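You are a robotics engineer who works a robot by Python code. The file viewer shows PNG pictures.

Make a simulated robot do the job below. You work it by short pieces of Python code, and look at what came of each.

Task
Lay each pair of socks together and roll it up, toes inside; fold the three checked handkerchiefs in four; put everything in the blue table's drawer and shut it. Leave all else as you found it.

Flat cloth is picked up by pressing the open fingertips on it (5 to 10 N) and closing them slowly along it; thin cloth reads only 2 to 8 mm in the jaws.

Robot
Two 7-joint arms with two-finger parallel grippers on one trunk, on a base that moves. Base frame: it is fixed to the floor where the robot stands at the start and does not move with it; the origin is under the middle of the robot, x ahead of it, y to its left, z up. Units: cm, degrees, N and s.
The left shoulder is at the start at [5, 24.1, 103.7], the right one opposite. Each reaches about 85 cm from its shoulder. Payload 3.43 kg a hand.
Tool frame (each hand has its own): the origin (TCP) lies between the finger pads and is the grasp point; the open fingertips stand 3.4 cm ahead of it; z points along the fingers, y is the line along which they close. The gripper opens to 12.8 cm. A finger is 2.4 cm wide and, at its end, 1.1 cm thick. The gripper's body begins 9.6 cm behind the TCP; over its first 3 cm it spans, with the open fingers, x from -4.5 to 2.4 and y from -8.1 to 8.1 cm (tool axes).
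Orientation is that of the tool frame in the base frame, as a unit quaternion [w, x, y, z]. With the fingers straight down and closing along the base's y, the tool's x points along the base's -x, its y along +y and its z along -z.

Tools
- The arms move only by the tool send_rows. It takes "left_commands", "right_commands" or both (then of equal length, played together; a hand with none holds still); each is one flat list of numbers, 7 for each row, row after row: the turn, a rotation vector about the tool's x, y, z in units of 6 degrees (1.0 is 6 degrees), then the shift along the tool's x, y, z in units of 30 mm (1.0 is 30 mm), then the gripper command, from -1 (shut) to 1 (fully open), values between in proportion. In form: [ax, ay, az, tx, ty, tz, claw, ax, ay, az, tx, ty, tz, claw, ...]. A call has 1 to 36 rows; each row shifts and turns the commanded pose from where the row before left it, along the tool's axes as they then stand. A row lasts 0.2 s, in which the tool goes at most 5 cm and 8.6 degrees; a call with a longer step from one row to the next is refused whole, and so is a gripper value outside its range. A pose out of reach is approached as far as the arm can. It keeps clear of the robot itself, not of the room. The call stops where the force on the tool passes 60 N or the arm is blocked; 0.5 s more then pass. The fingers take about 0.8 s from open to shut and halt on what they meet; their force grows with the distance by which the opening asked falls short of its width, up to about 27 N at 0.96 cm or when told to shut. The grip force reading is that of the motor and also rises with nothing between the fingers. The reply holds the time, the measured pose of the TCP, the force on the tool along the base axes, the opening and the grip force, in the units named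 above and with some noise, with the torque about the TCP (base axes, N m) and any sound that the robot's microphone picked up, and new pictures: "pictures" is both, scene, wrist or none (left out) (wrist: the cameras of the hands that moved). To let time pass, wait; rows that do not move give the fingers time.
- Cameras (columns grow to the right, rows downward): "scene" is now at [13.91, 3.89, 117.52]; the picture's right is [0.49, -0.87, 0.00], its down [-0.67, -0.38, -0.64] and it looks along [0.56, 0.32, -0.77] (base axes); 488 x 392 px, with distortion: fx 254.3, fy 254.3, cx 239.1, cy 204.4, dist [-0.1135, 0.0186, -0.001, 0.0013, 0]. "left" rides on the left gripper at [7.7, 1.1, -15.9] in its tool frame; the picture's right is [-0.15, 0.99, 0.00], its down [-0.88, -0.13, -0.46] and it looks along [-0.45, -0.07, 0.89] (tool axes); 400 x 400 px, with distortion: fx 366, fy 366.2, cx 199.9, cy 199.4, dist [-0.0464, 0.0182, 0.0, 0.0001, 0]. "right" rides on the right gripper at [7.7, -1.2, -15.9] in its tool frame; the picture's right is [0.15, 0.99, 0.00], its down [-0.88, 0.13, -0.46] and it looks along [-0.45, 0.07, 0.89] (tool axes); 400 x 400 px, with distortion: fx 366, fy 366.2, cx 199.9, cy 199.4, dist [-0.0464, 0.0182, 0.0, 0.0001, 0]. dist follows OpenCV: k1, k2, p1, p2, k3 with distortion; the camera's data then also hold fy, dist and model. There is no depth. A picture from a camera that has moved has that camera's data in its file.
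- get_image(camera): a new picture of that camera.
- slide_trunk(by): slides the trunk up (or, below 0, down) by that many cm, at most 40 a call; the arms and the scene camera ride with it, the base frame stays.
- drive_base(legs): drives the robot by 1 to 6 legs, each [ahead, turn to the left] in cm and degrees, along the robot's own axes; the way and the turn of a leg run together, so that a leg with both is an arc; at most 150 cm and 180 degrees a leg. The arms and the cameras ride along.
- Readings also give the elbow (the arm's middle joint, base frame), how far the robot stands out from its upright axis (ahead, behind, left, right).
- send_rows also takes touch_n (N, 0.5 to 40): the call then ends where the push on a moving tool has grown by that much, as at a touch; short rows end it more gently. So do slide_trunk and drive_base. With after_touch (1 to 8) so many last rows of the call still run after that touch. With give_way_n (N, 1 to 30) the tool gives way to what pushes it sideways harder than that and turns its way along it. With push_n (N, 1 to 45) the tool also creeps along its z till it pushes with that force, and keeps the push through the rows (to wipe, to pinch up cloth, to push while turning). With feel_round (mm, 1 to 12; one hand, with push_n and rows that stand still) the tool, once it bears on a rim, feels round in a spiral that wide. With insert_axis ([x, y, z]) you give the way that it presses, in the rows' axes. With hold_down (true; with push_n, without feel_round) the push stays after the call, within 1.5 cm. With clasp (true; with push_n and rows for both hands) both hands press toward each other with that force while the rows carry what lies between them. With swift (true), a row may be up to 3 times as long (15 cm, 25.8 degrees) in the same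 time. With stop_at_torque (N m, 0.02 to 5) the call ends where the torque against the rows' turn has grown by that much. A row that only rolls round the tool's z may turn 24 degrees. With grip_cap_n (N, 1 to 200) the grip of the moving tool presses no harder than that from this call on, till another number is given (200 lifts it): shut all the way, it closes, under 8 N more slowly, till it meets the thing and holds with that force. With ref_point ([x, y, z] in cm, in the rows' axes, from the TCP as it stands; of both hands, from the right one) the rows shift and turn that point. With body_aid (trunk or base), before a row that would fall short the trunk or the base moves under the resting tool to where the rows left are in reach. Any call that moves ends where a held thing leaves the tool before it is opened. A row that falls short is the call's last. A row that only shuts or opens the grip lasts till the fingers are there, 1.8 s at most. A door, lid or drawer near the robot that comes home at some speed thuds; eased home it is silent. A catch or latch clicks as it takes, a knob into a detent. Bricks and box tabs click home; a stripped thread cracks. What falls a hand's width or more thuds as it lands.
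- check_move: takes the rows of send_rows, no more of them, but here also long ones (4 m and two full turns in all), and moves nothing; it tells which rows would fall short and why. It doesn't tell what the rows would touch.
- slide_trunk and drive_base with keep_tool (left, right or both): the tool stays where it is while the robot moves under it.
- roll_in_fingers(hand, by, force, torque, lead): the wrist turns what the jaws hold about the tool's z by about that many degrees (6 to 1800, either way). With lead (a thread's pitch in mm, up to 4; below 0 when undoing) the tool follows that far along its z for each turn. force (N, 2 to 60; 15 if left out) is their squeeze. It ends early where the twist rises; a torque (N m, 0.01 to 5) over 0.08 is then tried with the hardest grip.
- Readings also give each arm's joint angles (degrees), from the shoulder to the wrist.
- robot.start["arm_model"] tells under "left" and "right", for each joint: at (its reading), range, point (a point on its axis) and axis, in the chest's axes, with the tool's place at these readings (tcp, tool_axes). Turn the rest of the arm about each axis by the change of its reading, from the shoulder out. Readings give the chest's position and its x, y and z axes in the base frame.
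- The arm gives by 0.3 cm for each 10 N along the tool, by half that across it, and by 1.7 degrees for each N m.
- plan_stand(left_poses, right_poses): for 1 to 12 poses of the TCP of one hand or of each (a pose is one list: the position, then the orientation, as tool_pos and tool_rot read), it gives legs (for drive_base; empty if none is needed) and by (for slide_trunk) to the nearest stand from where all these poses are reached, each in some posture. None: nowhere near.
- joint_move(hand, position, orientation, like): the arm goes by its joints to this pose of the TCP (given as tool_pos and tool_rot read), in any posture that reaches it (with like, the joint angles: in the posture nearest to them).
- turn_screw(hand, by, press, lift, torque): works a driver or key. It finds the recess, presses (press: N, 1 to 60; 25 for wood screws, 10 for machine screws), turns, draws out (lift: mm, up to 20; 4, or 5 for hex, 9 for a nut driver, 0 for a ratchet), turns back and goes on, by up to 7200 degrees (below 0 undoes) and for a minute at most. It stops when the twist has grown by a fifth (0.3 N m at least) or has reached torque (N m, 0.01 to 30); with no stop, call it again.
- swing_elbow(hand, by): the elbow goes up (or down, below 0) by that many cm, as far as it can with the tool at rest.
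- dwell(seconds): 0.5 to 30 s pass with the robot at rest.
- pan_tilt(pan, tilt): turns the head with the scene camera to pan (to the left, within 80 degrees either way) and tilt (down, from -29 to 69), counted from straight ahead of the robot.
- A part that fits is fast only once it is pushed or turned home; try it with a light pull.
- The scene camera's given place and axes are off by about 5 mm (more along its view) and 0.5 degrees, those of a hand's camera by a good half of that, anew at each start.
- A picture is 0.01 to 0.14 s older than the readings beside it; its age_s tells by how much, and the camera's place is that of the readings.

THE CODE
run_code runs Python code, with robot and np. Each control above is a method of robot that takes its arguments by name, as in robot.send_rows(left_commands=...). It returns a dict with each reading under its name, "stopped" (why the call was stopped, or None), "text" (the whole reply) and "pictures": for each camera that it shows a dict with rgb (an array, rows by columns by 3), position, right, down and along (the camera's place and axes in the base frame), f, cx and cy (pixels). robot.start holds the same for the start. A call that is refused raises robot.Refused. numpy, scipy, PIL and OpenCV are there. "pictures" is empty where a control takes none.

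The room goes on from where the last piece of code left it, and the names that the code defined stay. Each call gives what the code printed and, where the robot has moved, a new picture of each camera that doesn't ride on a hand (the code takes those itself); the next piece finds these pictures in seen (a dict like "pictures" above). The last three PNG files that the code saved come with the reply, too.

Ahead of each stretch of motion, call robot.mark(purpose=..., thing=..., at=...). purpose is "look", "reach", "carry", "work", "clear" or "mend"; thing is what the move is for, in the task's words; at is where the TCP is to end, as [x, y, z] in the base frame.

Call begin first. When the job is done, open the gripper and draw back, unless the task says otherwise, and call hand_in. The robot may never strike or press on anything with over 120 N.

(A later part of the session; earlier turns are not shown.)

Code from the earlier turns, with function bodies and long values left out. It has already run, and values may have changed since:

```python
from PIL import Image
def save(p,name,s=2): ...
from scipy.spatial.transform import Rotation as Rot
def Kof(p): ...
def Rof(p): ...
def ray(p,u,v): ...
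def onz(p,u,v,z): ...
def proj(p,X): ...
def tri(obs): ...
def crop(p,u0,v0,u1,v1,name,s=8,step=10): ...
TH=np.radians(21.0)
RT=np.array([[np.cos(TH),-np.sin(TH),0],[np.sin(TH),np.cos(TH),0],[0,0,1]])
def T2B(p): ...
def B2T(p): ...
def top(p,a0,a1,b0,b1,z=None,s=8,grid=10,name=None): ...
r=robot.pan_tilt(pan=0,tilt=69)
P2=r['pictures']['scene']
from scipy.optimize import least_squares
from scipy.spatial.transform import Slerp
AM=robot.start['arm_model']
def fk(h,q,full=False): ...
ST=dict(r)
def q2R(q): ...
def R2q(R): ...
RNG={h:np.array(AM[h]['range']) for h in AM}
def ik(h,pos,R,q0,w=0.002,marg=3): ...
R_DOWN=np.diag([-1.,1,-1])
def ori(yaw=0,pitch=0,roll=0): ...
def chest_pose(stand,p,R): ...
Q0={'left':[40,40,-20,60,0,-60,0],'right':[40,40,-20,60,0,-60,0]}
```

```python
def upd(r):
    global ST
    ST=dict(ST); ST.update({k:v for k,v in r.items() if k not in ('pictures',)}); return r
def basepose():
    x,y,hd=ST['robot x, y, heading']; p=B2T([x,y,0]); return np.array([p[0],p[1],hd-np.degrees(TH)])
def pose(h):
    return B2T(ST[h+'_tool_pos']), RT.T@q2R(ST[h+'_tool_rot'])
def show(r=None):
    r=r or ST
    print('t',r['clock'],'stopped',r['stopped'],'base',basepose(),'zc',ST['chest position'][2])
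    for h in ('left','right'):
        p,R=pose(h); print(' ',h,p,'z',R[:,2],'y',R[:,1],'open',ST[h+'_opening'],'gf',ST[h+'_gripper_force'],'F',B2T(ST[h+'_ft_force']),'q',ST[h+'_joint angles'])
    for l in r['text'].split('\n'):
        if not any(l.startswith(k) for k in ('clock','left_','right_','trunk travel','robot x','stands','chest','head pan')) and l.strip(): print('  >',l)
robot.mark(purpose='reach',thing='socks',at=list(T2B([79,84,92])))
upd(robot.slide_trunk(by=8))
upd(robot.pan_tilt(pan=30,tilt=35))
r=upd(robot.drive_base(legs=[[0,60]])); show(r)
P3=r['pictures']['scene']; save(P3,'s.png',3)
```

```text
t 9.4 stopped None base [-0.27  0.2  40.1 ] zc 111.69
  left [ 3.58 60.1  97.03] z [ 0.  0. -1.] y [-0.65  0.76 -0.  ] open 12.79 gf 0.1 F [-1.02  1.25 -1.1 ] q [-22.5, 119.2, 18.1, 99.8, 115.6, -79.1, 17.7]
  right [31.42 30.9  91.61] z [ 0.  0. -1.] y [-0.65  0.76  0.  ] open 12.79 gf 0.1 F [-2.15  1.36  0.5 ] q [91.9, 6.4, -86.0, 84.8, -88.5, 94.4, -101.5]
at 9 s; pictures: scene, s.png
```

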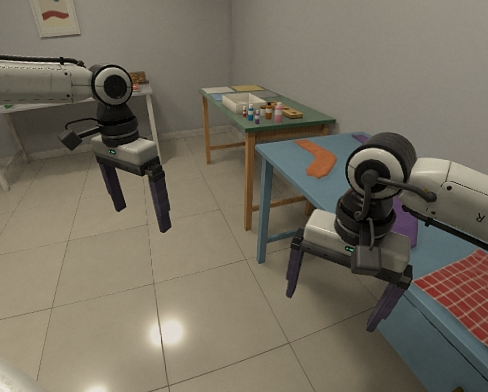

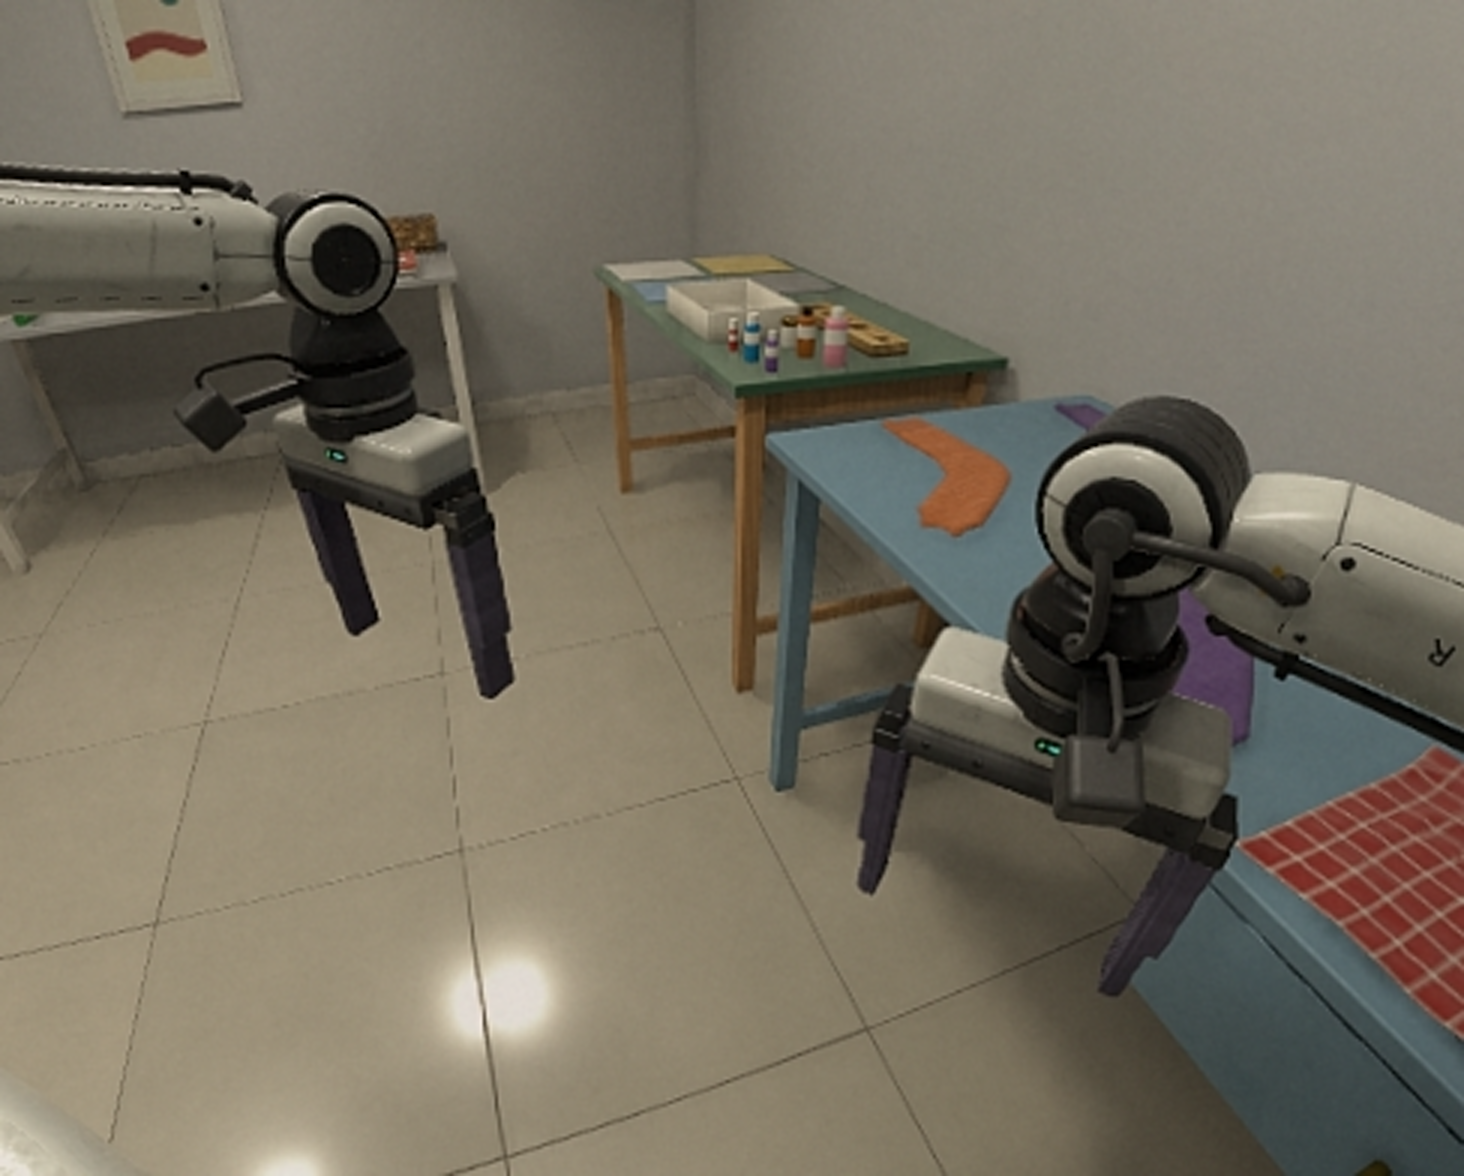

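```python
f=B2T(onz(P3,742/3,690/3,0)); print('green leg',f,'blue leg',B2T(onz(P3,782/3,789/3,0)))
o,d=ray(P3,737/3,390/3); o=B2T(o);d=B2T(d); s=(np.linalg.norm(f[:2]-o[:2])-3)/np.linalg.norm(d[:2]); g=o+d*s; print('green corner',g)
for u,v in [(772,371),(835,367),(733,351),(1007,362)]: print(B2T(onz(P3,u/3,v/3,g[2])))
print('blue corner',B2T(onz(P3,767/3,437/3,81)))
def simlegs(st,legs,n=8):
    a,b,h=st; out=[]
    for L,t in legs:
        for i in range(n):
            hm=h+t/n/2; k=np.sinc(np.radians(t/n)/2/np.pi)
            a+=k*L/n*np.cos(np.radians(hm)); b+=k*L/n*np.sin(np.radians(hm)); h+=t/n; out.append((a,b,h))
    return np.array(out)
def f_(x): return simlegs(basepose(),[[0,x[0]],[x[1],0],[x[2],-(basepose()[2]+x[0])]])[-1][:2]-[22,79]
s=least_squares(lambda x:np.r_[f_(x),0.01*(x[2]-22)],[40,60,22]); x=s.x
legs=[[0,x[0]],[x[1],0],[x[2],-(basepose()[2]+x[0])]]; print(legs)
for a,b,h in simlegs(basepose(),legs,4):
    R=Rot.from_euler('z',h,degrees=True).as_matrix()[:2,:2]
    print(np.array([a,b,h]),'L',R@[41.6,43.6]+[a,b],'R',R@[44,3]+[a,b],'elb',R@[12.8,51]+[a,b])
```

```text
green leg [ 64.66 150.26   0.  ] blue leg [ 60.79 116.09   0.  ]
green corner [ 61.33 148.36  78.96]
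[ 72.57 157.26  78.96]
[ 86.36 155.56  78.96]
[ 70.16 173.75  78.96]
[125.26 147.91  78.96]
blue corner [ 55.34 119.51  81.  ]
[[0, np.float64(43.540722685657315)], [np.float64(65.80495632020698), 0], [np.float64(22.0), np.float64(-83.64072268565732)]]
[-0.27  0.2  50.99] L [-7.95 59.97] R [25.1  36.27] elb [-31.83  42.25]
[-0.27  0.2  61.87] L [-19.1   57.44] R [17.83 40.42] elb [-39.21  35.53]
[-0.27  0.2  72.76] L [-29.57  52.85] R [ 9.91 43.11] elb [-45.18  27.54]
[-0.27  0.2  83.64] L [-38.99  46.37] R [ 1.63 44.26] elb [-49.53  18.57]
[ 1.56 16.55 83.64] L [-37.17  62.72] R [ 3.45 60.61] elb [-47.71  34.92]
[ 3.38 32.9  83.64] L [-35.35  79.07] R [ 5.27 76.96] elb [-45.89  51.27]
[ 5.2  49.25 83.64] L [-33.52  95.42] R [ 7.09 93.31] elb [-44.07  67.62]
[ 7.02 65.6  83.64] L [-31.7  111.77] R [  8.91 109.66] elb [-42.25  83.97]
[ 8.6  70.83 62.73] L [-11.09 127.79] R [ 26.1  111.32] elb [-30.86 105.58]
[11.95 75.16 41.82] L [ 13.88 135.39] R [ 42.74 106.74] elb [-12.52 121.7 ]
[16.62 78.01 20.91] L [ 39.92 133.58] R [56.65 96.51] elb [ 10.38 130.22]
[22. 79.  0.] L [ 63.6 122.6] R [66. 82.] elb [ 34.8 130. ]
at 9 s; pictures: none, as the robot has not moved
```

```python
r=upd(robot.drive_base(legs=[[0,43.5],[65.8,0],[22,-83.6]])); show(r)
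P4=r['pictures']['scene']
r=upd(robot.pan_tilt(pan=0,tilt=45)); P5=r['pictures']['scene']; save(P5,'s.png',3)
top(P5,50,128,25,128,s=12,grid=5,name='t.png');
```

```text
t 18.8 stopped None base [22.14 79.4   0.5 ] zc 111.69
  left [ 63.35 123.9   97.03] z [ 0.  0. -1.] y [-0.01  1.    0.  ] open 12.79 gf 0.0 F [-0.14  1.02  0.6 ] q [-22.6, 119.2, 18.1, 99.7, 115.6, -79.1, 17.6]
  right [66.2  83.59 91.57] z [ 0.  0. -1.] y [-0.01  1.    0.  ] open 12.79 gf 0.1 F [-1.24  2.08  0.6 ] q [91.8, 6.5, -86.0, 84.8, -88.5, 94.4, -101.5]
at 20 s; pictures: scene, s.png, t.png
```

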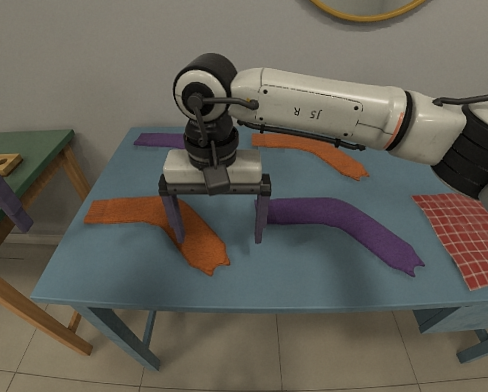

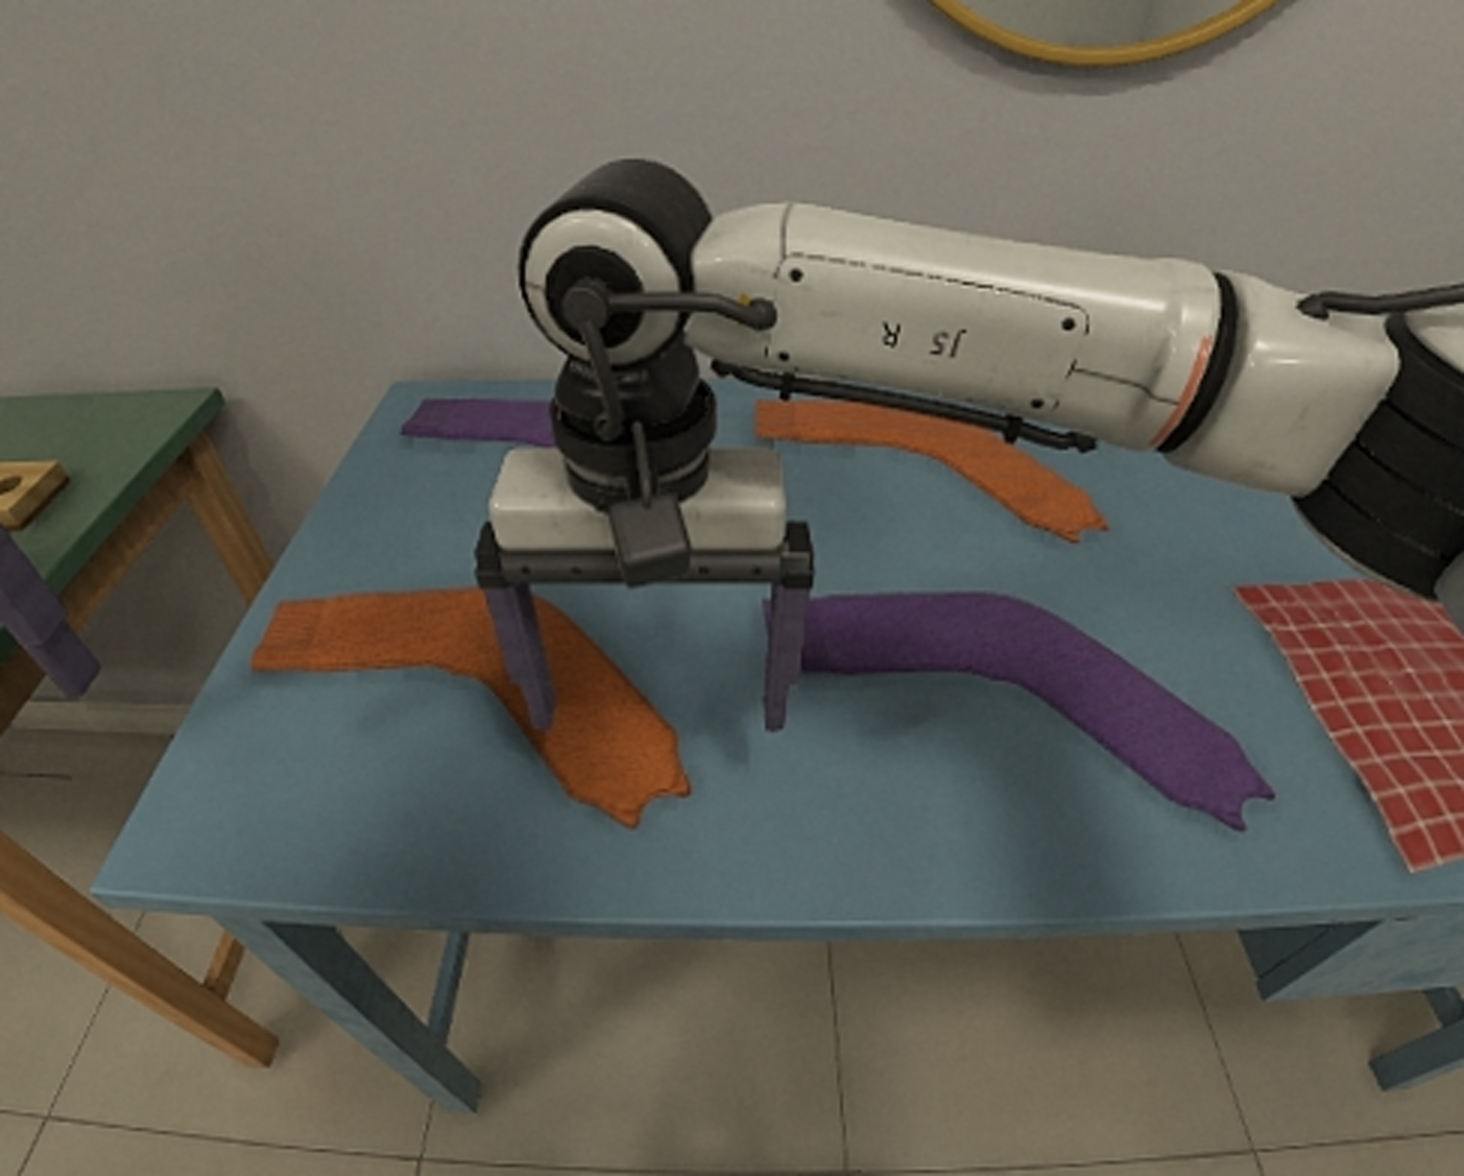

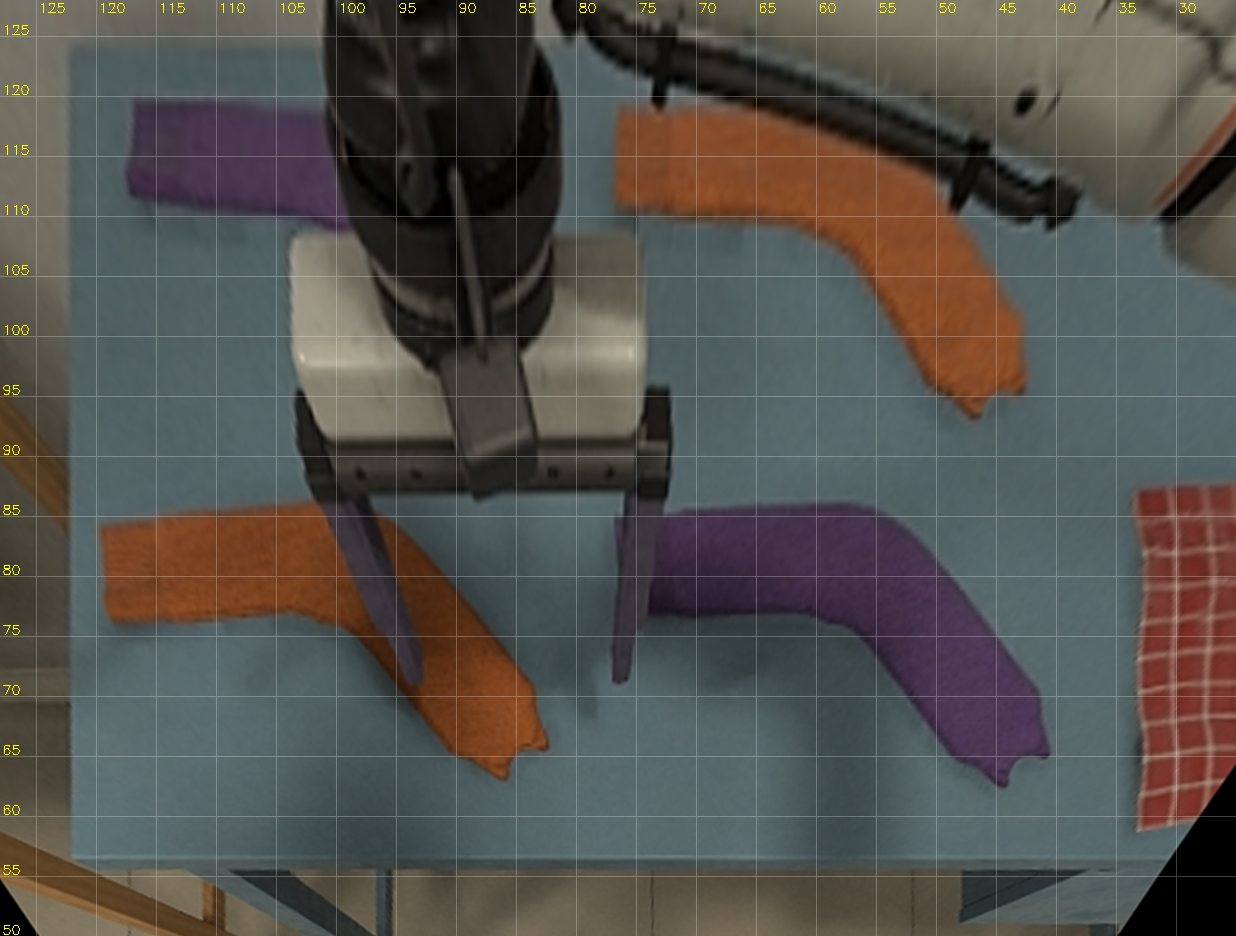

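```python
def grab(c): return robot.get_image(camera=c)['pictures'][c]
Wr=grab('right'); Wl=grab('left'); save(Wr,'wr.png',3)
crop(P5,70,180,260,290,'c.png',s=7)
top(P4,50,128,60,128,s=12,grid=5,name='t.png');
```

```text
at 20 s; pictures: wr.png, c.png, t.png
```

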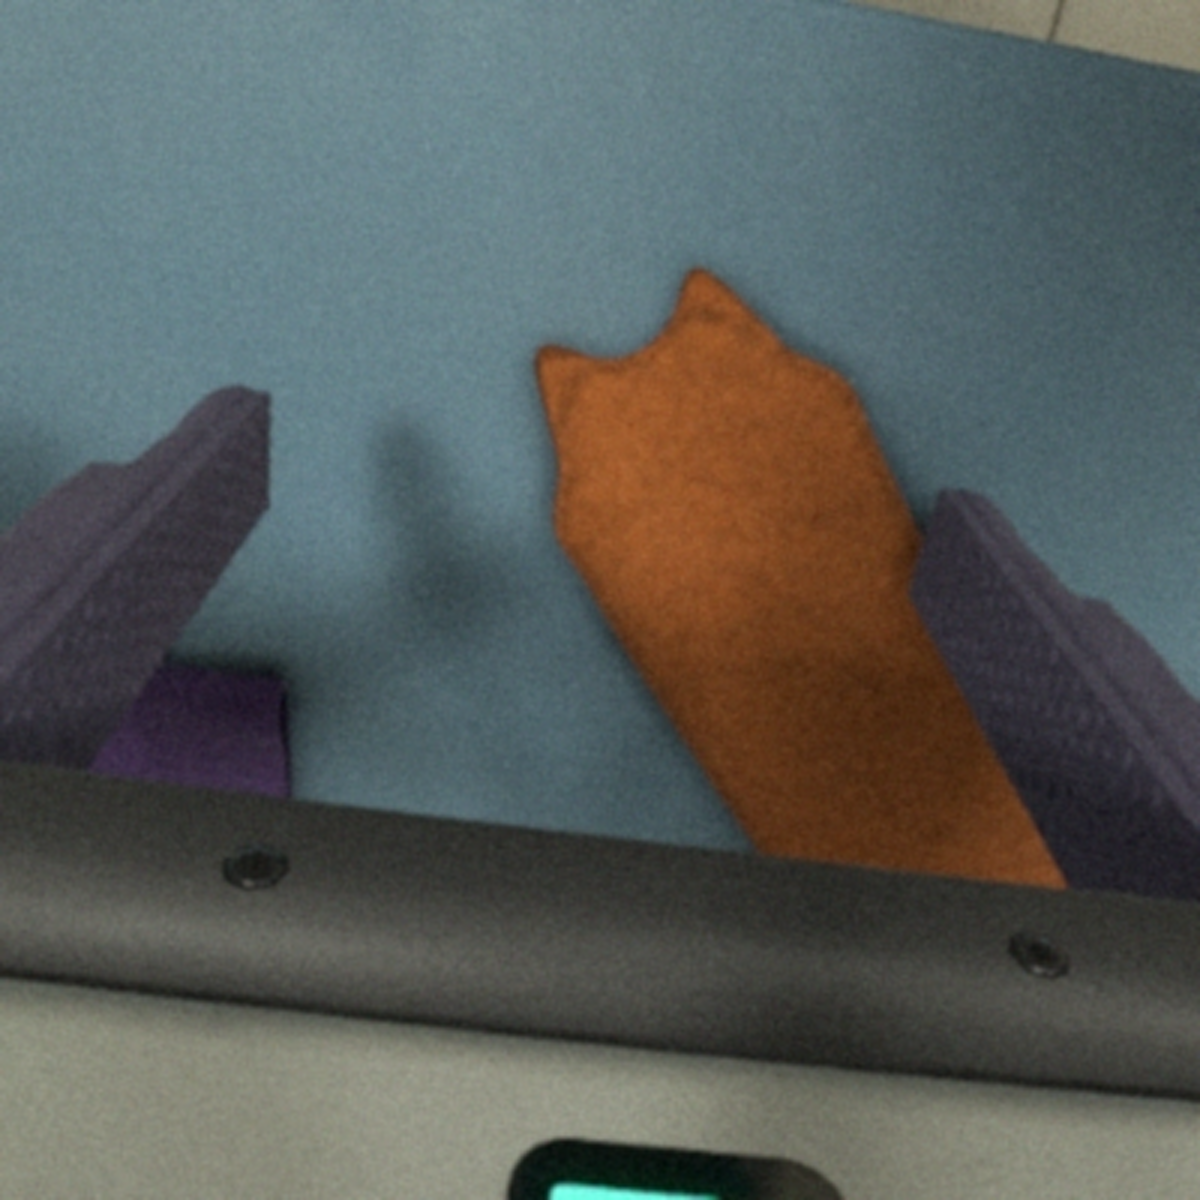

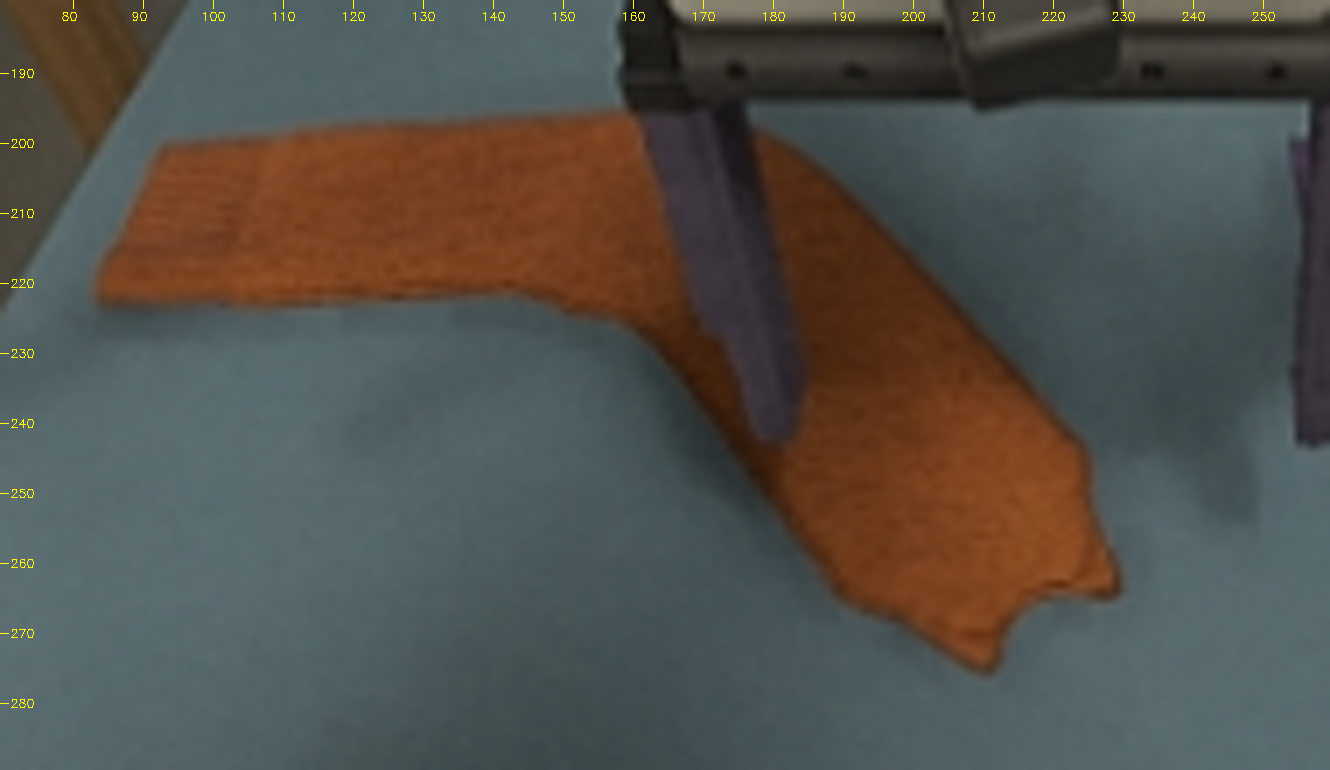

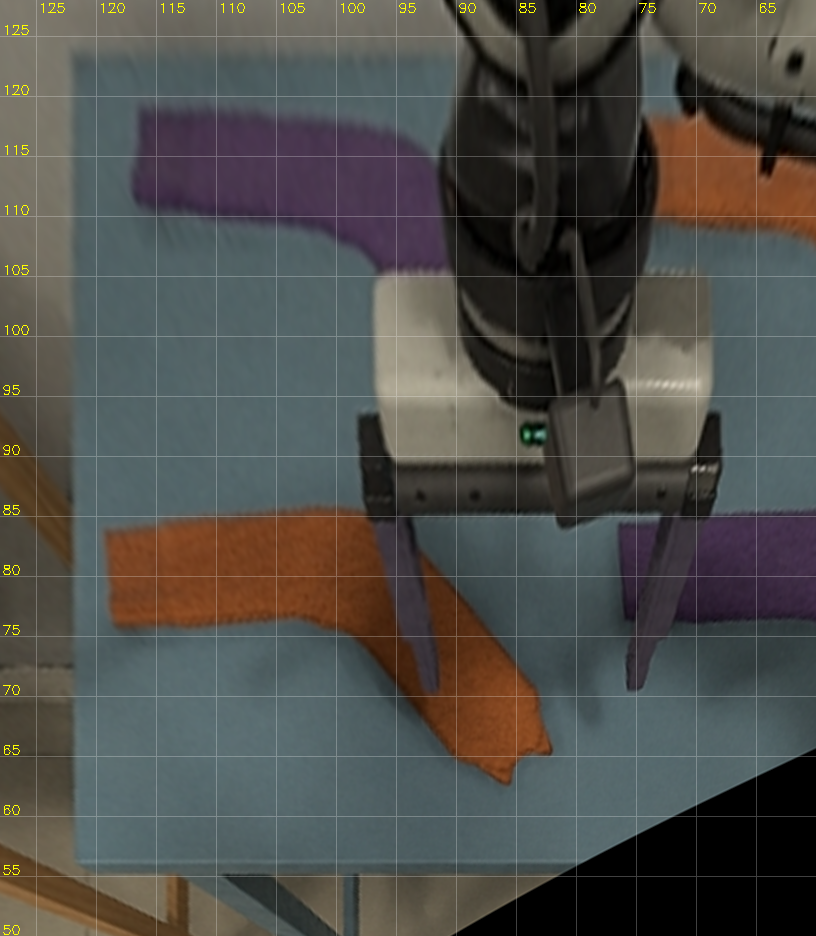

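```python
for (a,b),(c,d) in [((541,348),(229.1,264.2)),((697,268),(210.5,275.2)),((555,522),(224.2,243.5)),((848,385),(189.3,264.5))]:
    X,e=tri([(Wr,a/3-.33,b/3-.33),(P5,c,d)]); print(B2T(X),e)
def best(h,stand,tip,R,seeds=None):
    p=np.array(tip)-R[:,2]*3.4; out=[]
    for s in seeds or [Q0[h],ST[h+'_joint angles']]:
        q,e,er=ik(h,*chest_pose(stand,p,R),s); out.append((round(e+er/3,2),q.round()))
    return out
for stand in [(36,79.5,0,111.7),(36,79.5,0,106),(36,79.5,-15,108)]:
  print(stand)
  for nm,h,tip,yaw in [('pcuff','left',(114,113,81),0),('ocuff','left',(114,73,81),0),('ocuff','left',(114,73,81),-15),('ptoe','right',(99,89,81),30),('otoe','right',(99,48.5,81),30)]:
    for pit in range(0,70,5):
        o=best(h,stand,tip,ori(yaw,pit),[Q0[h]])[0]
        if o[0]<.1 and o[1][3]>20: print('  ',nm,yaw,pit,o[1]); break
    else: print('  ',nm,'no')
```

```text
[64.98 82.14 82.15] [0.17, 0.17]
[62.74 85.58 81.55] [0.31, 0.31]
[68.09 83.08 84.88] [0.24, 0.24]
[64.98 89.94 81.49] [0.49, 0.49]
(36, 79.5, 0, 111.7)
   pcuff 0 30 [ 72.  11. -11.  22.  17. -64.  -7.]
   ocuff 0 65 [ 62. -20. -63.  24. -18. -42.  77.]
   ocuff -15 50 [ 63. -19. -29.  27.   1. -43.  22.]
   ptoe 30 15 [ 75. -20. -50.  27.  40. -81.  10.]
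   otoe 30 0 [  67.   14.  -18.   41.   23. -106.  -29.]
(36, 79.5, 0, 106)
   pcuff 0 30 [ 75.  12. -11.  27.  17. -72.  -6.]
   ocuff 0 55 [ 69. -20. -51.  28.  -1. -53.  55.]
   ocuff -15 45 [ 73. -20. -28.  23.   9. -52.  18.]
   ptoe 30 15 [ 80. -20. -47.  29.  41. -87.  10.]
   otoe 30 0 [  72.   14.  -18.   42.   23. -112.  -29.]
(36, 79.5, -15, 108)
   pcuff 0 20 [ 67.  30.  -7.  39.  21. -87.  -5.]
   ocuff 0 30 [ 76. -10. -19.  22.   1. -72.  33.]
   ocuff -15 30 [ 72.  -2. -28.  34.  18. -73.  18.]
   ptoe 30 35 [ 76. -20. -76.  47.  55. -61.  22.]
   otoe 30 15 [ 72.   0. -18.  36.  26. -94. -33.]
at 20 s; pictures: none, as the robot has not moved
```

```python
GR={'left':12.8,'right':12.8}   # last commanded opening
def dense(W,v=4.0,w=7.0,gv=3.0,smooth=3,start=None):
    """W: {hand:[(p,R,opening[,minrows]),...]} same length per hand -> per-hand list of poses per row"""
    hs=list(W); n=len(W[hs[0]]); K={}
    for h in hs:
        p,R=(start or {}).get(h) or pose(h); cur=[p,R,GR[h]]; K[h]=[tuple(cur)]
        for wp in W[h]:
            wp=wp or (None,None,None)
            cur=[np.array(wp[0],float) if wp[0] is not None else cur[0], wp[1] if wp[1] is not None else cur[1], wp[2] if len(wp)>2 and wp[2] is not None else cur[2]]
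            K[h].append(tuple(cur))
    T=[0]
    for i in range(n):
        d=1e-3
        for h in hs:
            a,b=K[h][i],K[h][i+1]
            d=max(d,np.linalg.norm(b[0]-a[0])/v,np.degrees(Rot.from_matrix(a[1].T@b[1]).magnitude())/w,abs(b[2]-a[2])/gv)
            if W[h][i] and len(W[h][i])>3: d=max(d,W[h][i][3])
        T.append(T[-1]+d)
    N=int(np.ceil(T[-1]-1e-6)); T=np.array(T)*N/T[-1]; out={}
    for h in hs:
        P=np.array([k[0] for k in K[h]]);G=np.array([k[2] for k in K[h]]); S=Slerp(T,Rot.from_matrix(np.array([k[1] for k in K[h]])))
        seq=[]
        for j in range(1,N+smooth):
            ts=np.clip(j-np.linspace(0,smooth-1,max(1,4*(smooth-1)+1)),0,T[-1])
            seq.append((np.array([np.interp(ts,T,P[:,c]).mean() for c in range(3)]),S(ts).mean().as_matrix(),np.interp(ts,T,G).mean()))
        out[h]=(K[h][0],seq)
    return out
def torows(st,seq):
    p,R=st[0],st[1]; rows=[]
    for p2,R2,g in seq:
        rows.append(list(np.degrees(Rot.from_matrix(R.T@R2).as_rotvec())/6)+list(R.T@(p2-p)/3)+[float(np.clip(g/6.4-1,-1,1))]); p,R=p2,R2
    return rows
def mk(D,i0=0,i1=None): return {h+'_commands':[float(x) for r_ in torows(*D[h])[i0:i1] for x in r_] for h in D}
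def chk(W,**k):
    D=dense(W,**k); n=len(next(iter(D.values()))[1])
    if n>36:
        idx=np.unique(np.linspace(0,n-1,36).round().astype(int)); D={h:(D[h][0],[D[h][1][i] for i in idx]) for h in D}
    t=robot.check_move(**mk(D))['text']; print(n,'rows:',t); return t
def go(W,v=4.0,w=7.0,gv=3.0,smooth=3,quiet=False,**kw):
    D=dense(W,v,w,gv,smooth); n=len(next(iter(D.values()))[1]); k=int(np.ceil(n/36)); c=int(np.ceil(n/k))
    for i in range(0,n,c):
        r=upd(robot.send_rows(**mk(D,i,i+c),**kw))
        if r['stopped']: break
    for h in D: GR[h]=D[h][1][-1][2]
    if not quiet: show(r)
    return r
def tcp(tip,R): 
    """TCP such that the lowest edge of the fingertips is at tip"""
    x=R[:,0]; s=-np.sign(x[2])*min(1,abs(x[2])/0.15)
    return np.array(tip,float)-R[:,2]*3.4-x*s*1.0
def mark(pu,th,p): robot.mark(purpose=pu,thing=th,at=[float(x) for x in T2B(p)])
mark('reach','purple sock',[79,78,92])
t0=ST['clock']; r=upd(robot.drive_base(legs=[[13.2,-7.5]])); show(r); print(r['clock']-t0)
P6=r['pictures']['scene']
top(P6,50,128,25,128,z=81.3,s=12,grid=5,name='t.png');
```

```text
t 21.7 stopped None base [35.49 79.29 -7.2 ] zc 111.69
  left [ 82.17 117.24  96.99] z [ 0.  0. -1.] y [0.12 0.99 0.  ] open 12.79 gf 0.1 F [-0.    1.39 -0.2 ] q [-22.6, 119.2, 18.1, 99.7, 115.6, -79.1, 17.6]
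  right [79.54 76.9  91.59] z [ 0.  0. -1.] y [0.13 0.99 0.  ] open 12.79 gf 0.1 F [-1.26  0.91 -1.  ] q [91.9, 6.4, -85.9, 84.8, -88.5, 94.4, -101.5]
1.5999999999999979
at 22 s; pictures: scene, t.png
```

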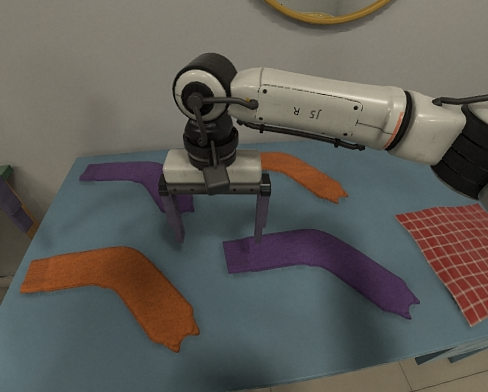

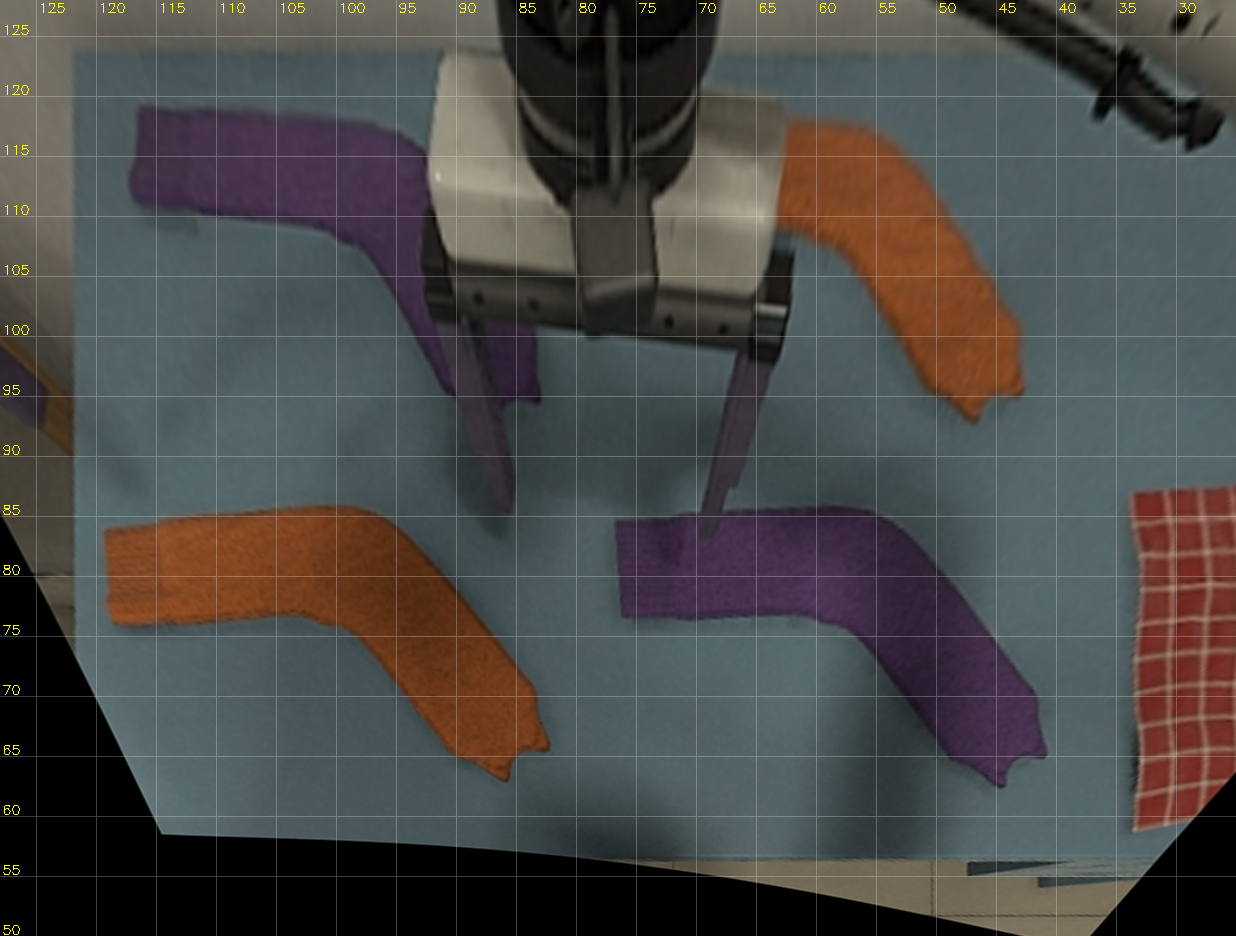

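```python
def rigid(src,dst):
    s=np.array(src,float);d=np.array(dst,float); u=s[1]-s[0];v=d[1]-d[0]
    an=np.degrees(np.arctan2(v[1],v[0])-np.arctan2(u[1],u[0])); an=(an+180)%360-180
    R=Rot.from_euler('z',an,degrees=True).as_matrix()[:2,:2]
    return (lambda p:R@(np.array(p[:2])-s.mean(0))+d.mean(0)),an
Fp,anp=rigid([(115,116.8),(93.4,84.9)],[(80.6,76.45),(63.7,42.65)])
gl=np.array([114.2,112.3]); gr=np.array([97.7,87.5]); print(Fp(gl),Fp(gr),anp)
RL=ori(-4,28); RR=ori(30,25)
def at(xy,z,R,g=None,*m): return (tcp([xy[0],xy[1],z],R),R,g)+tuple(m)
W={'left':[at(gl-[3,0],88,RL,5.5),at(gl,83.5,RL,5.5)],'right':[at(gr-[3,2],88,RR,6.5),at(gr,83.5,RR,6.5)]}
chk(W)
W2={'left':W['left']+[at(gl,81,RL),at(gl-[2,0],96,RL),at(Fp(gl)+[9,-6],94,ori(3,25)),at(Fp(gl),82,ori(3,25))],
    'right':W['right']+[at(gr,81,RR),at(gr-[2,0],96,RR),at(Fp(gr)+[9,-6],94,ori(37,15)),at(Fp(gr),82,ori(37,15))]}
chk(W2);
```

```text
[80.56 72.21] [67.46 45.46] 7.537505835087472
11 rows: left hand would fall short: row 9, 10, 11 (row 9: joint 1, 2 at its end (1 is at the shoulder); short by 2.1 cm and 1.0 degrees; another posture of the arm reaches the last pose; with body_aid the robot looks for a place from which the rows are in reach)
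33 rows: left hand would fall short: row 9, 10, 11, 22, 23, 24, 25, 26, 27, 28 (row 9: joint 1, 2 at its end (1 is at the shoulder); short by 2.0 cm and 1.0 degrees; the last pose is in reach with the trunk moved by 5.0 cm; with body_aid the robot looks for a place from which the rows are in reach)
right hand would fall short: row 26, 27, 28 (row 26: joint 7 at its end (1 is at the shoulder); short by 3.7 cm and 1.0 degrees; another posture of the arm reaches the last pose; with body_aid the robot looks for a place from which the rows are in reach)
at 22 s; pictures: scene
```

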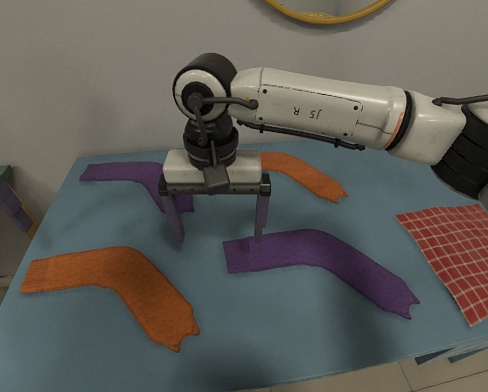

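```python
def stand(): return (*basepose(),ST['chest position'][2])
def fkT(h,q,st=None):
    a,b,hd,zc=st or stand(); Rz=Rot.from_euler('z',hd,degrees=True).as_matrix()
    p,R,pts,_=fk(h,q,True); o=np.array([a,b,zc]); return Rz@p+o,Rz@R,pts@Rz.T+o
def ikT(h,p,R,q0,st=None,**k): return ik(h,*chest_pose(st or stand(),p,R),q0,**k)
def simj(h,q1,q0=None,n=8):
    q0=np.array(ST[h+'_joint angles'] if q0 is None else q0)
    for t in np.linspace(0,1,n+1):
        p,R,pts=fkT(h,q0+(q1-q0)*t); print('  ',p,R[:,2],'elbow',pts[3])
print(fkT('left',ST['left_joint angles'])[0],pose('left')[0])
p,R,_=at(gl-[3,0],86,RL)
q,e,er=ikT('left',p,R,[60,40,-20,40,50,-65,-7]); print(q,e,er); simj('left',q)
for yaw in (15,5):
    RR_=ori(yaw,25)
    chk({'right':[at(gr-[3,2],88,RR_,6.5),at(gr,83.5,RR_,6.5),at(gr,81,RR_),at(gr-[2,0],96,RR_),at(Fp(gr)+[9,-6],94,ori(yaw+7,15)),at(Fp(gr),82,ori(yaw+7,15)),at(Fp(gr),90,ori(yaw+7,15)),at([98,48],90,ori(yaw,12)),at([98,48],81,ori(yaw,12))]})
```

```text
[ 82.2  117.39  97.  ] [ 82.17 117.24  96.99]
[ 66.19  32.01 -29.71  50.1   41.22 -80.01   2.06] 0.0002807475743622729 0.0009679922375612292
   [ 82.2  117.39  97.  ] [ 0.  0. -1.] elbow [ 54.54 128.16 125.42]
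   [ 84.63 125.22  98.04] [ 0.17 -0.02 -0.99] elbow [ 51.05 131.16 121.23]
   [ 85.96 131.46  96.68] [ 0.29 -0.02 -0.96] elbow [ 49.32 132.81 115.88]
   [ 87.52 135.04  93.3 ] [ 0.36 -0.04 -0.93] elbow [ 49.65 133.   110.21]
   [ 90.27 135.42  89.08] [ 0.39 -0.06 -0.92] elbow [ 51.97 131.73 105.09]
   [ 94.48 132.65  85.51] [ 0.4  -0.08 -0.91] elbow [ 55.93 129.09 101.32]
   [ 99.77 127.3   83.91] [ 0.41 -0.1  -0.91] elbow [ 60.88 125.24  99.48]
   [105.39 120.22  85.13] [ 0.43 -0.08 -0.9 ] elbow [ 66.01 120.42  99.88]
   [110.49 112.35  89.47] [ 0.47 -0.03 -0.88] elbow [ 70.46 114.89 102.45]
42 rows: right hand would fall short: row 34, 35, 36 (row 34: joint 7 at its end (1 is at the shoulder); short by 4.1 cm and 0.0 degrees; another posture of the arm reaches the last pose; with body_aid the robot looks for a place from which the rows are in reach)
41 rows: right hand would fall short: row 6, 7, 8, 9 (row 6: the arm would meet the robot's body; short by 1.7 cm and 0.0 degrees; another posture of the arm reaches the last pose; with body_aid the robot looks for a place from which the rows are in reach)
at 22 s; pictures: scene
```

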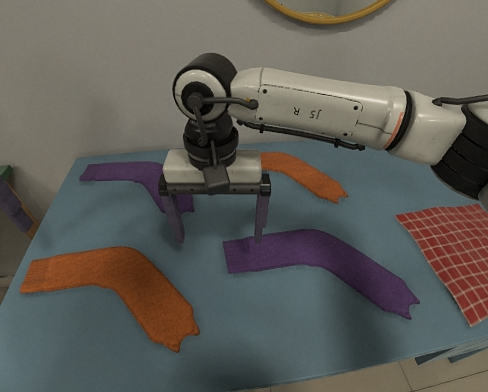

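```python
pI=np.array([101,112,101.]); RI=ori(-4,25)
q,e,er=ikT('left',pI,RI,[50,60,-30,70,70,-80,0]); print(q,e,er); simj('left',q)
qI=q
```

```text
[  71.7    47.51  -37.52   78.41   57.67 -100.22   17.67] 0.000294891522608511 0.0015954690669172339
   [ 82.2  117.39  97.  ] [ 0.  0. -1.] elbow [ 54.54 128.16 125.42]
   [ 82.57 123.32  97.98] [ 0.1  -0.01 -1.  ] elbow [ 51.08 130.81 122.21]
   [ 82.76 127.37  97.29] [ 0.17 -0.03 -0.99] elbow [ 49.15 132.48 117.93]
   [ 83.66 129.22  95.53] [ 0.22 -0.06 -0.97] elbow [ 49.03 133.11 113.26]
   [ 85.74 128.83  93.64] [ 0.25 -0.09 -0.96] elbow [ 50.72 132.67 108.94]
   [ 89.01 126.44  92.6 ] [ 0.28 -0.11 -0.95] elbow [ 53.95 131.2  105.66]
   [ 93.07 122.5   93.22] [ 0.31 -0.11 -0.94] elbow [ 58.24 128.8  103.96]
   [ 97.3  117.51  95.97] [ 0.35 -0.09 -0.93] elbow [ 62.93 125.61 104.17]
   [101. 112. 101.] [ 0.42 -0.03 -0.91] elbow [ 67.3  121.79 106.33]
at 22 s; pictures: none, as the robot has not moved
```

```python
def jm(h,p,R,like=None,quiet=False):
    kw={} if like is None else {'like':[float(x) for x in like]}
    r=upd(robot.joint_move(hand=h,position=[float(x) for x in T2B(p)],orientation=[float(x) for x in R2q(RT@R)],**kw))
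    if not quiet: show(r)
    return r
RL=ori(-4,28); RR=ori(20,25)
mark('reach','far purple sock',at(gl,81,RL)[0])
jm('left',pI,RI,qI)
W={'left':[at(gl-[1,0],86,RL,5.5),at(gl,83.5,RL,5.5)],'right':[at(gr-[2,1],87,RR,6.5),at(gr,83.5,RR,6.5)]}
t=chk(W)
if 'short' not in t:
    r=go(W,pictures='wrist'); Wl=r['pictures']['left'];Wr=r['pictures']['right']
    save(np.hstack([Wl['rgb'],Wr['rgb']]),'w.png',2)
    Image.fromarray(np.hstack([top(Wl,100,125,100,125,z=81.4,s=24,grid=5),top(Wr,85,110,75,100,z=81.4,s=24,grid=5)])).save('t.png')
```

```text
t 25.7 stopped None base [35.55 79.29 -7.2 ] zc 111.69
  left [101.04 112.01 101.04] z [ 0.42 -0.03 -0.91] y [0.07 1.   0.  ] open 12.79 gf 0.1 F [ 0.27  0.97 -0.3 ] q [71.8, 47.3, -37.3, 78.0, 57.4, -100.6, 17.4]
  right [79.57 76.89 91.61] z [ 0.  0. -1.] y [0.13 0.99 0.  ] open 12.79 gf 0.0 F [-2.34  1.43 -0.4 ] q [91.9, 6.5, -85.9, 84.8, -88.5, 94.4, -101.5]
9 rows: every row is in reach
t 28.0 stopped None base [35.55 79.29 -7.2 ] zc 111.69
  left [113.45 112.31  87.01] z [ 0.47 -0.04 -0.88] y [ 0.07  1.   -0.  ] open 5.48 gf 0.0 F [-1.02  1.25  1.  ] q [74.7, 27.5, -41.1, 29.5, 49.0, -68.7, -3.8]
  right [97.15 87.35 87.  ] z [ 0.4   0.15 -0.91] y [-0.35  0.94  0.  ] open 6.67 gf 0.1 F [0.17 2.4  0.9 ] q [86.7, -16.4, -91.7, 42.5, -105.5, 66.0, -144.9]
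  > left joints allow a turn about the tool's z of: [170.0, -180.0]
  > right joints allow a turn about the tool's z of: [230.0, -20.0]
at 28 s; pictures: scene, w.png, t.png
```

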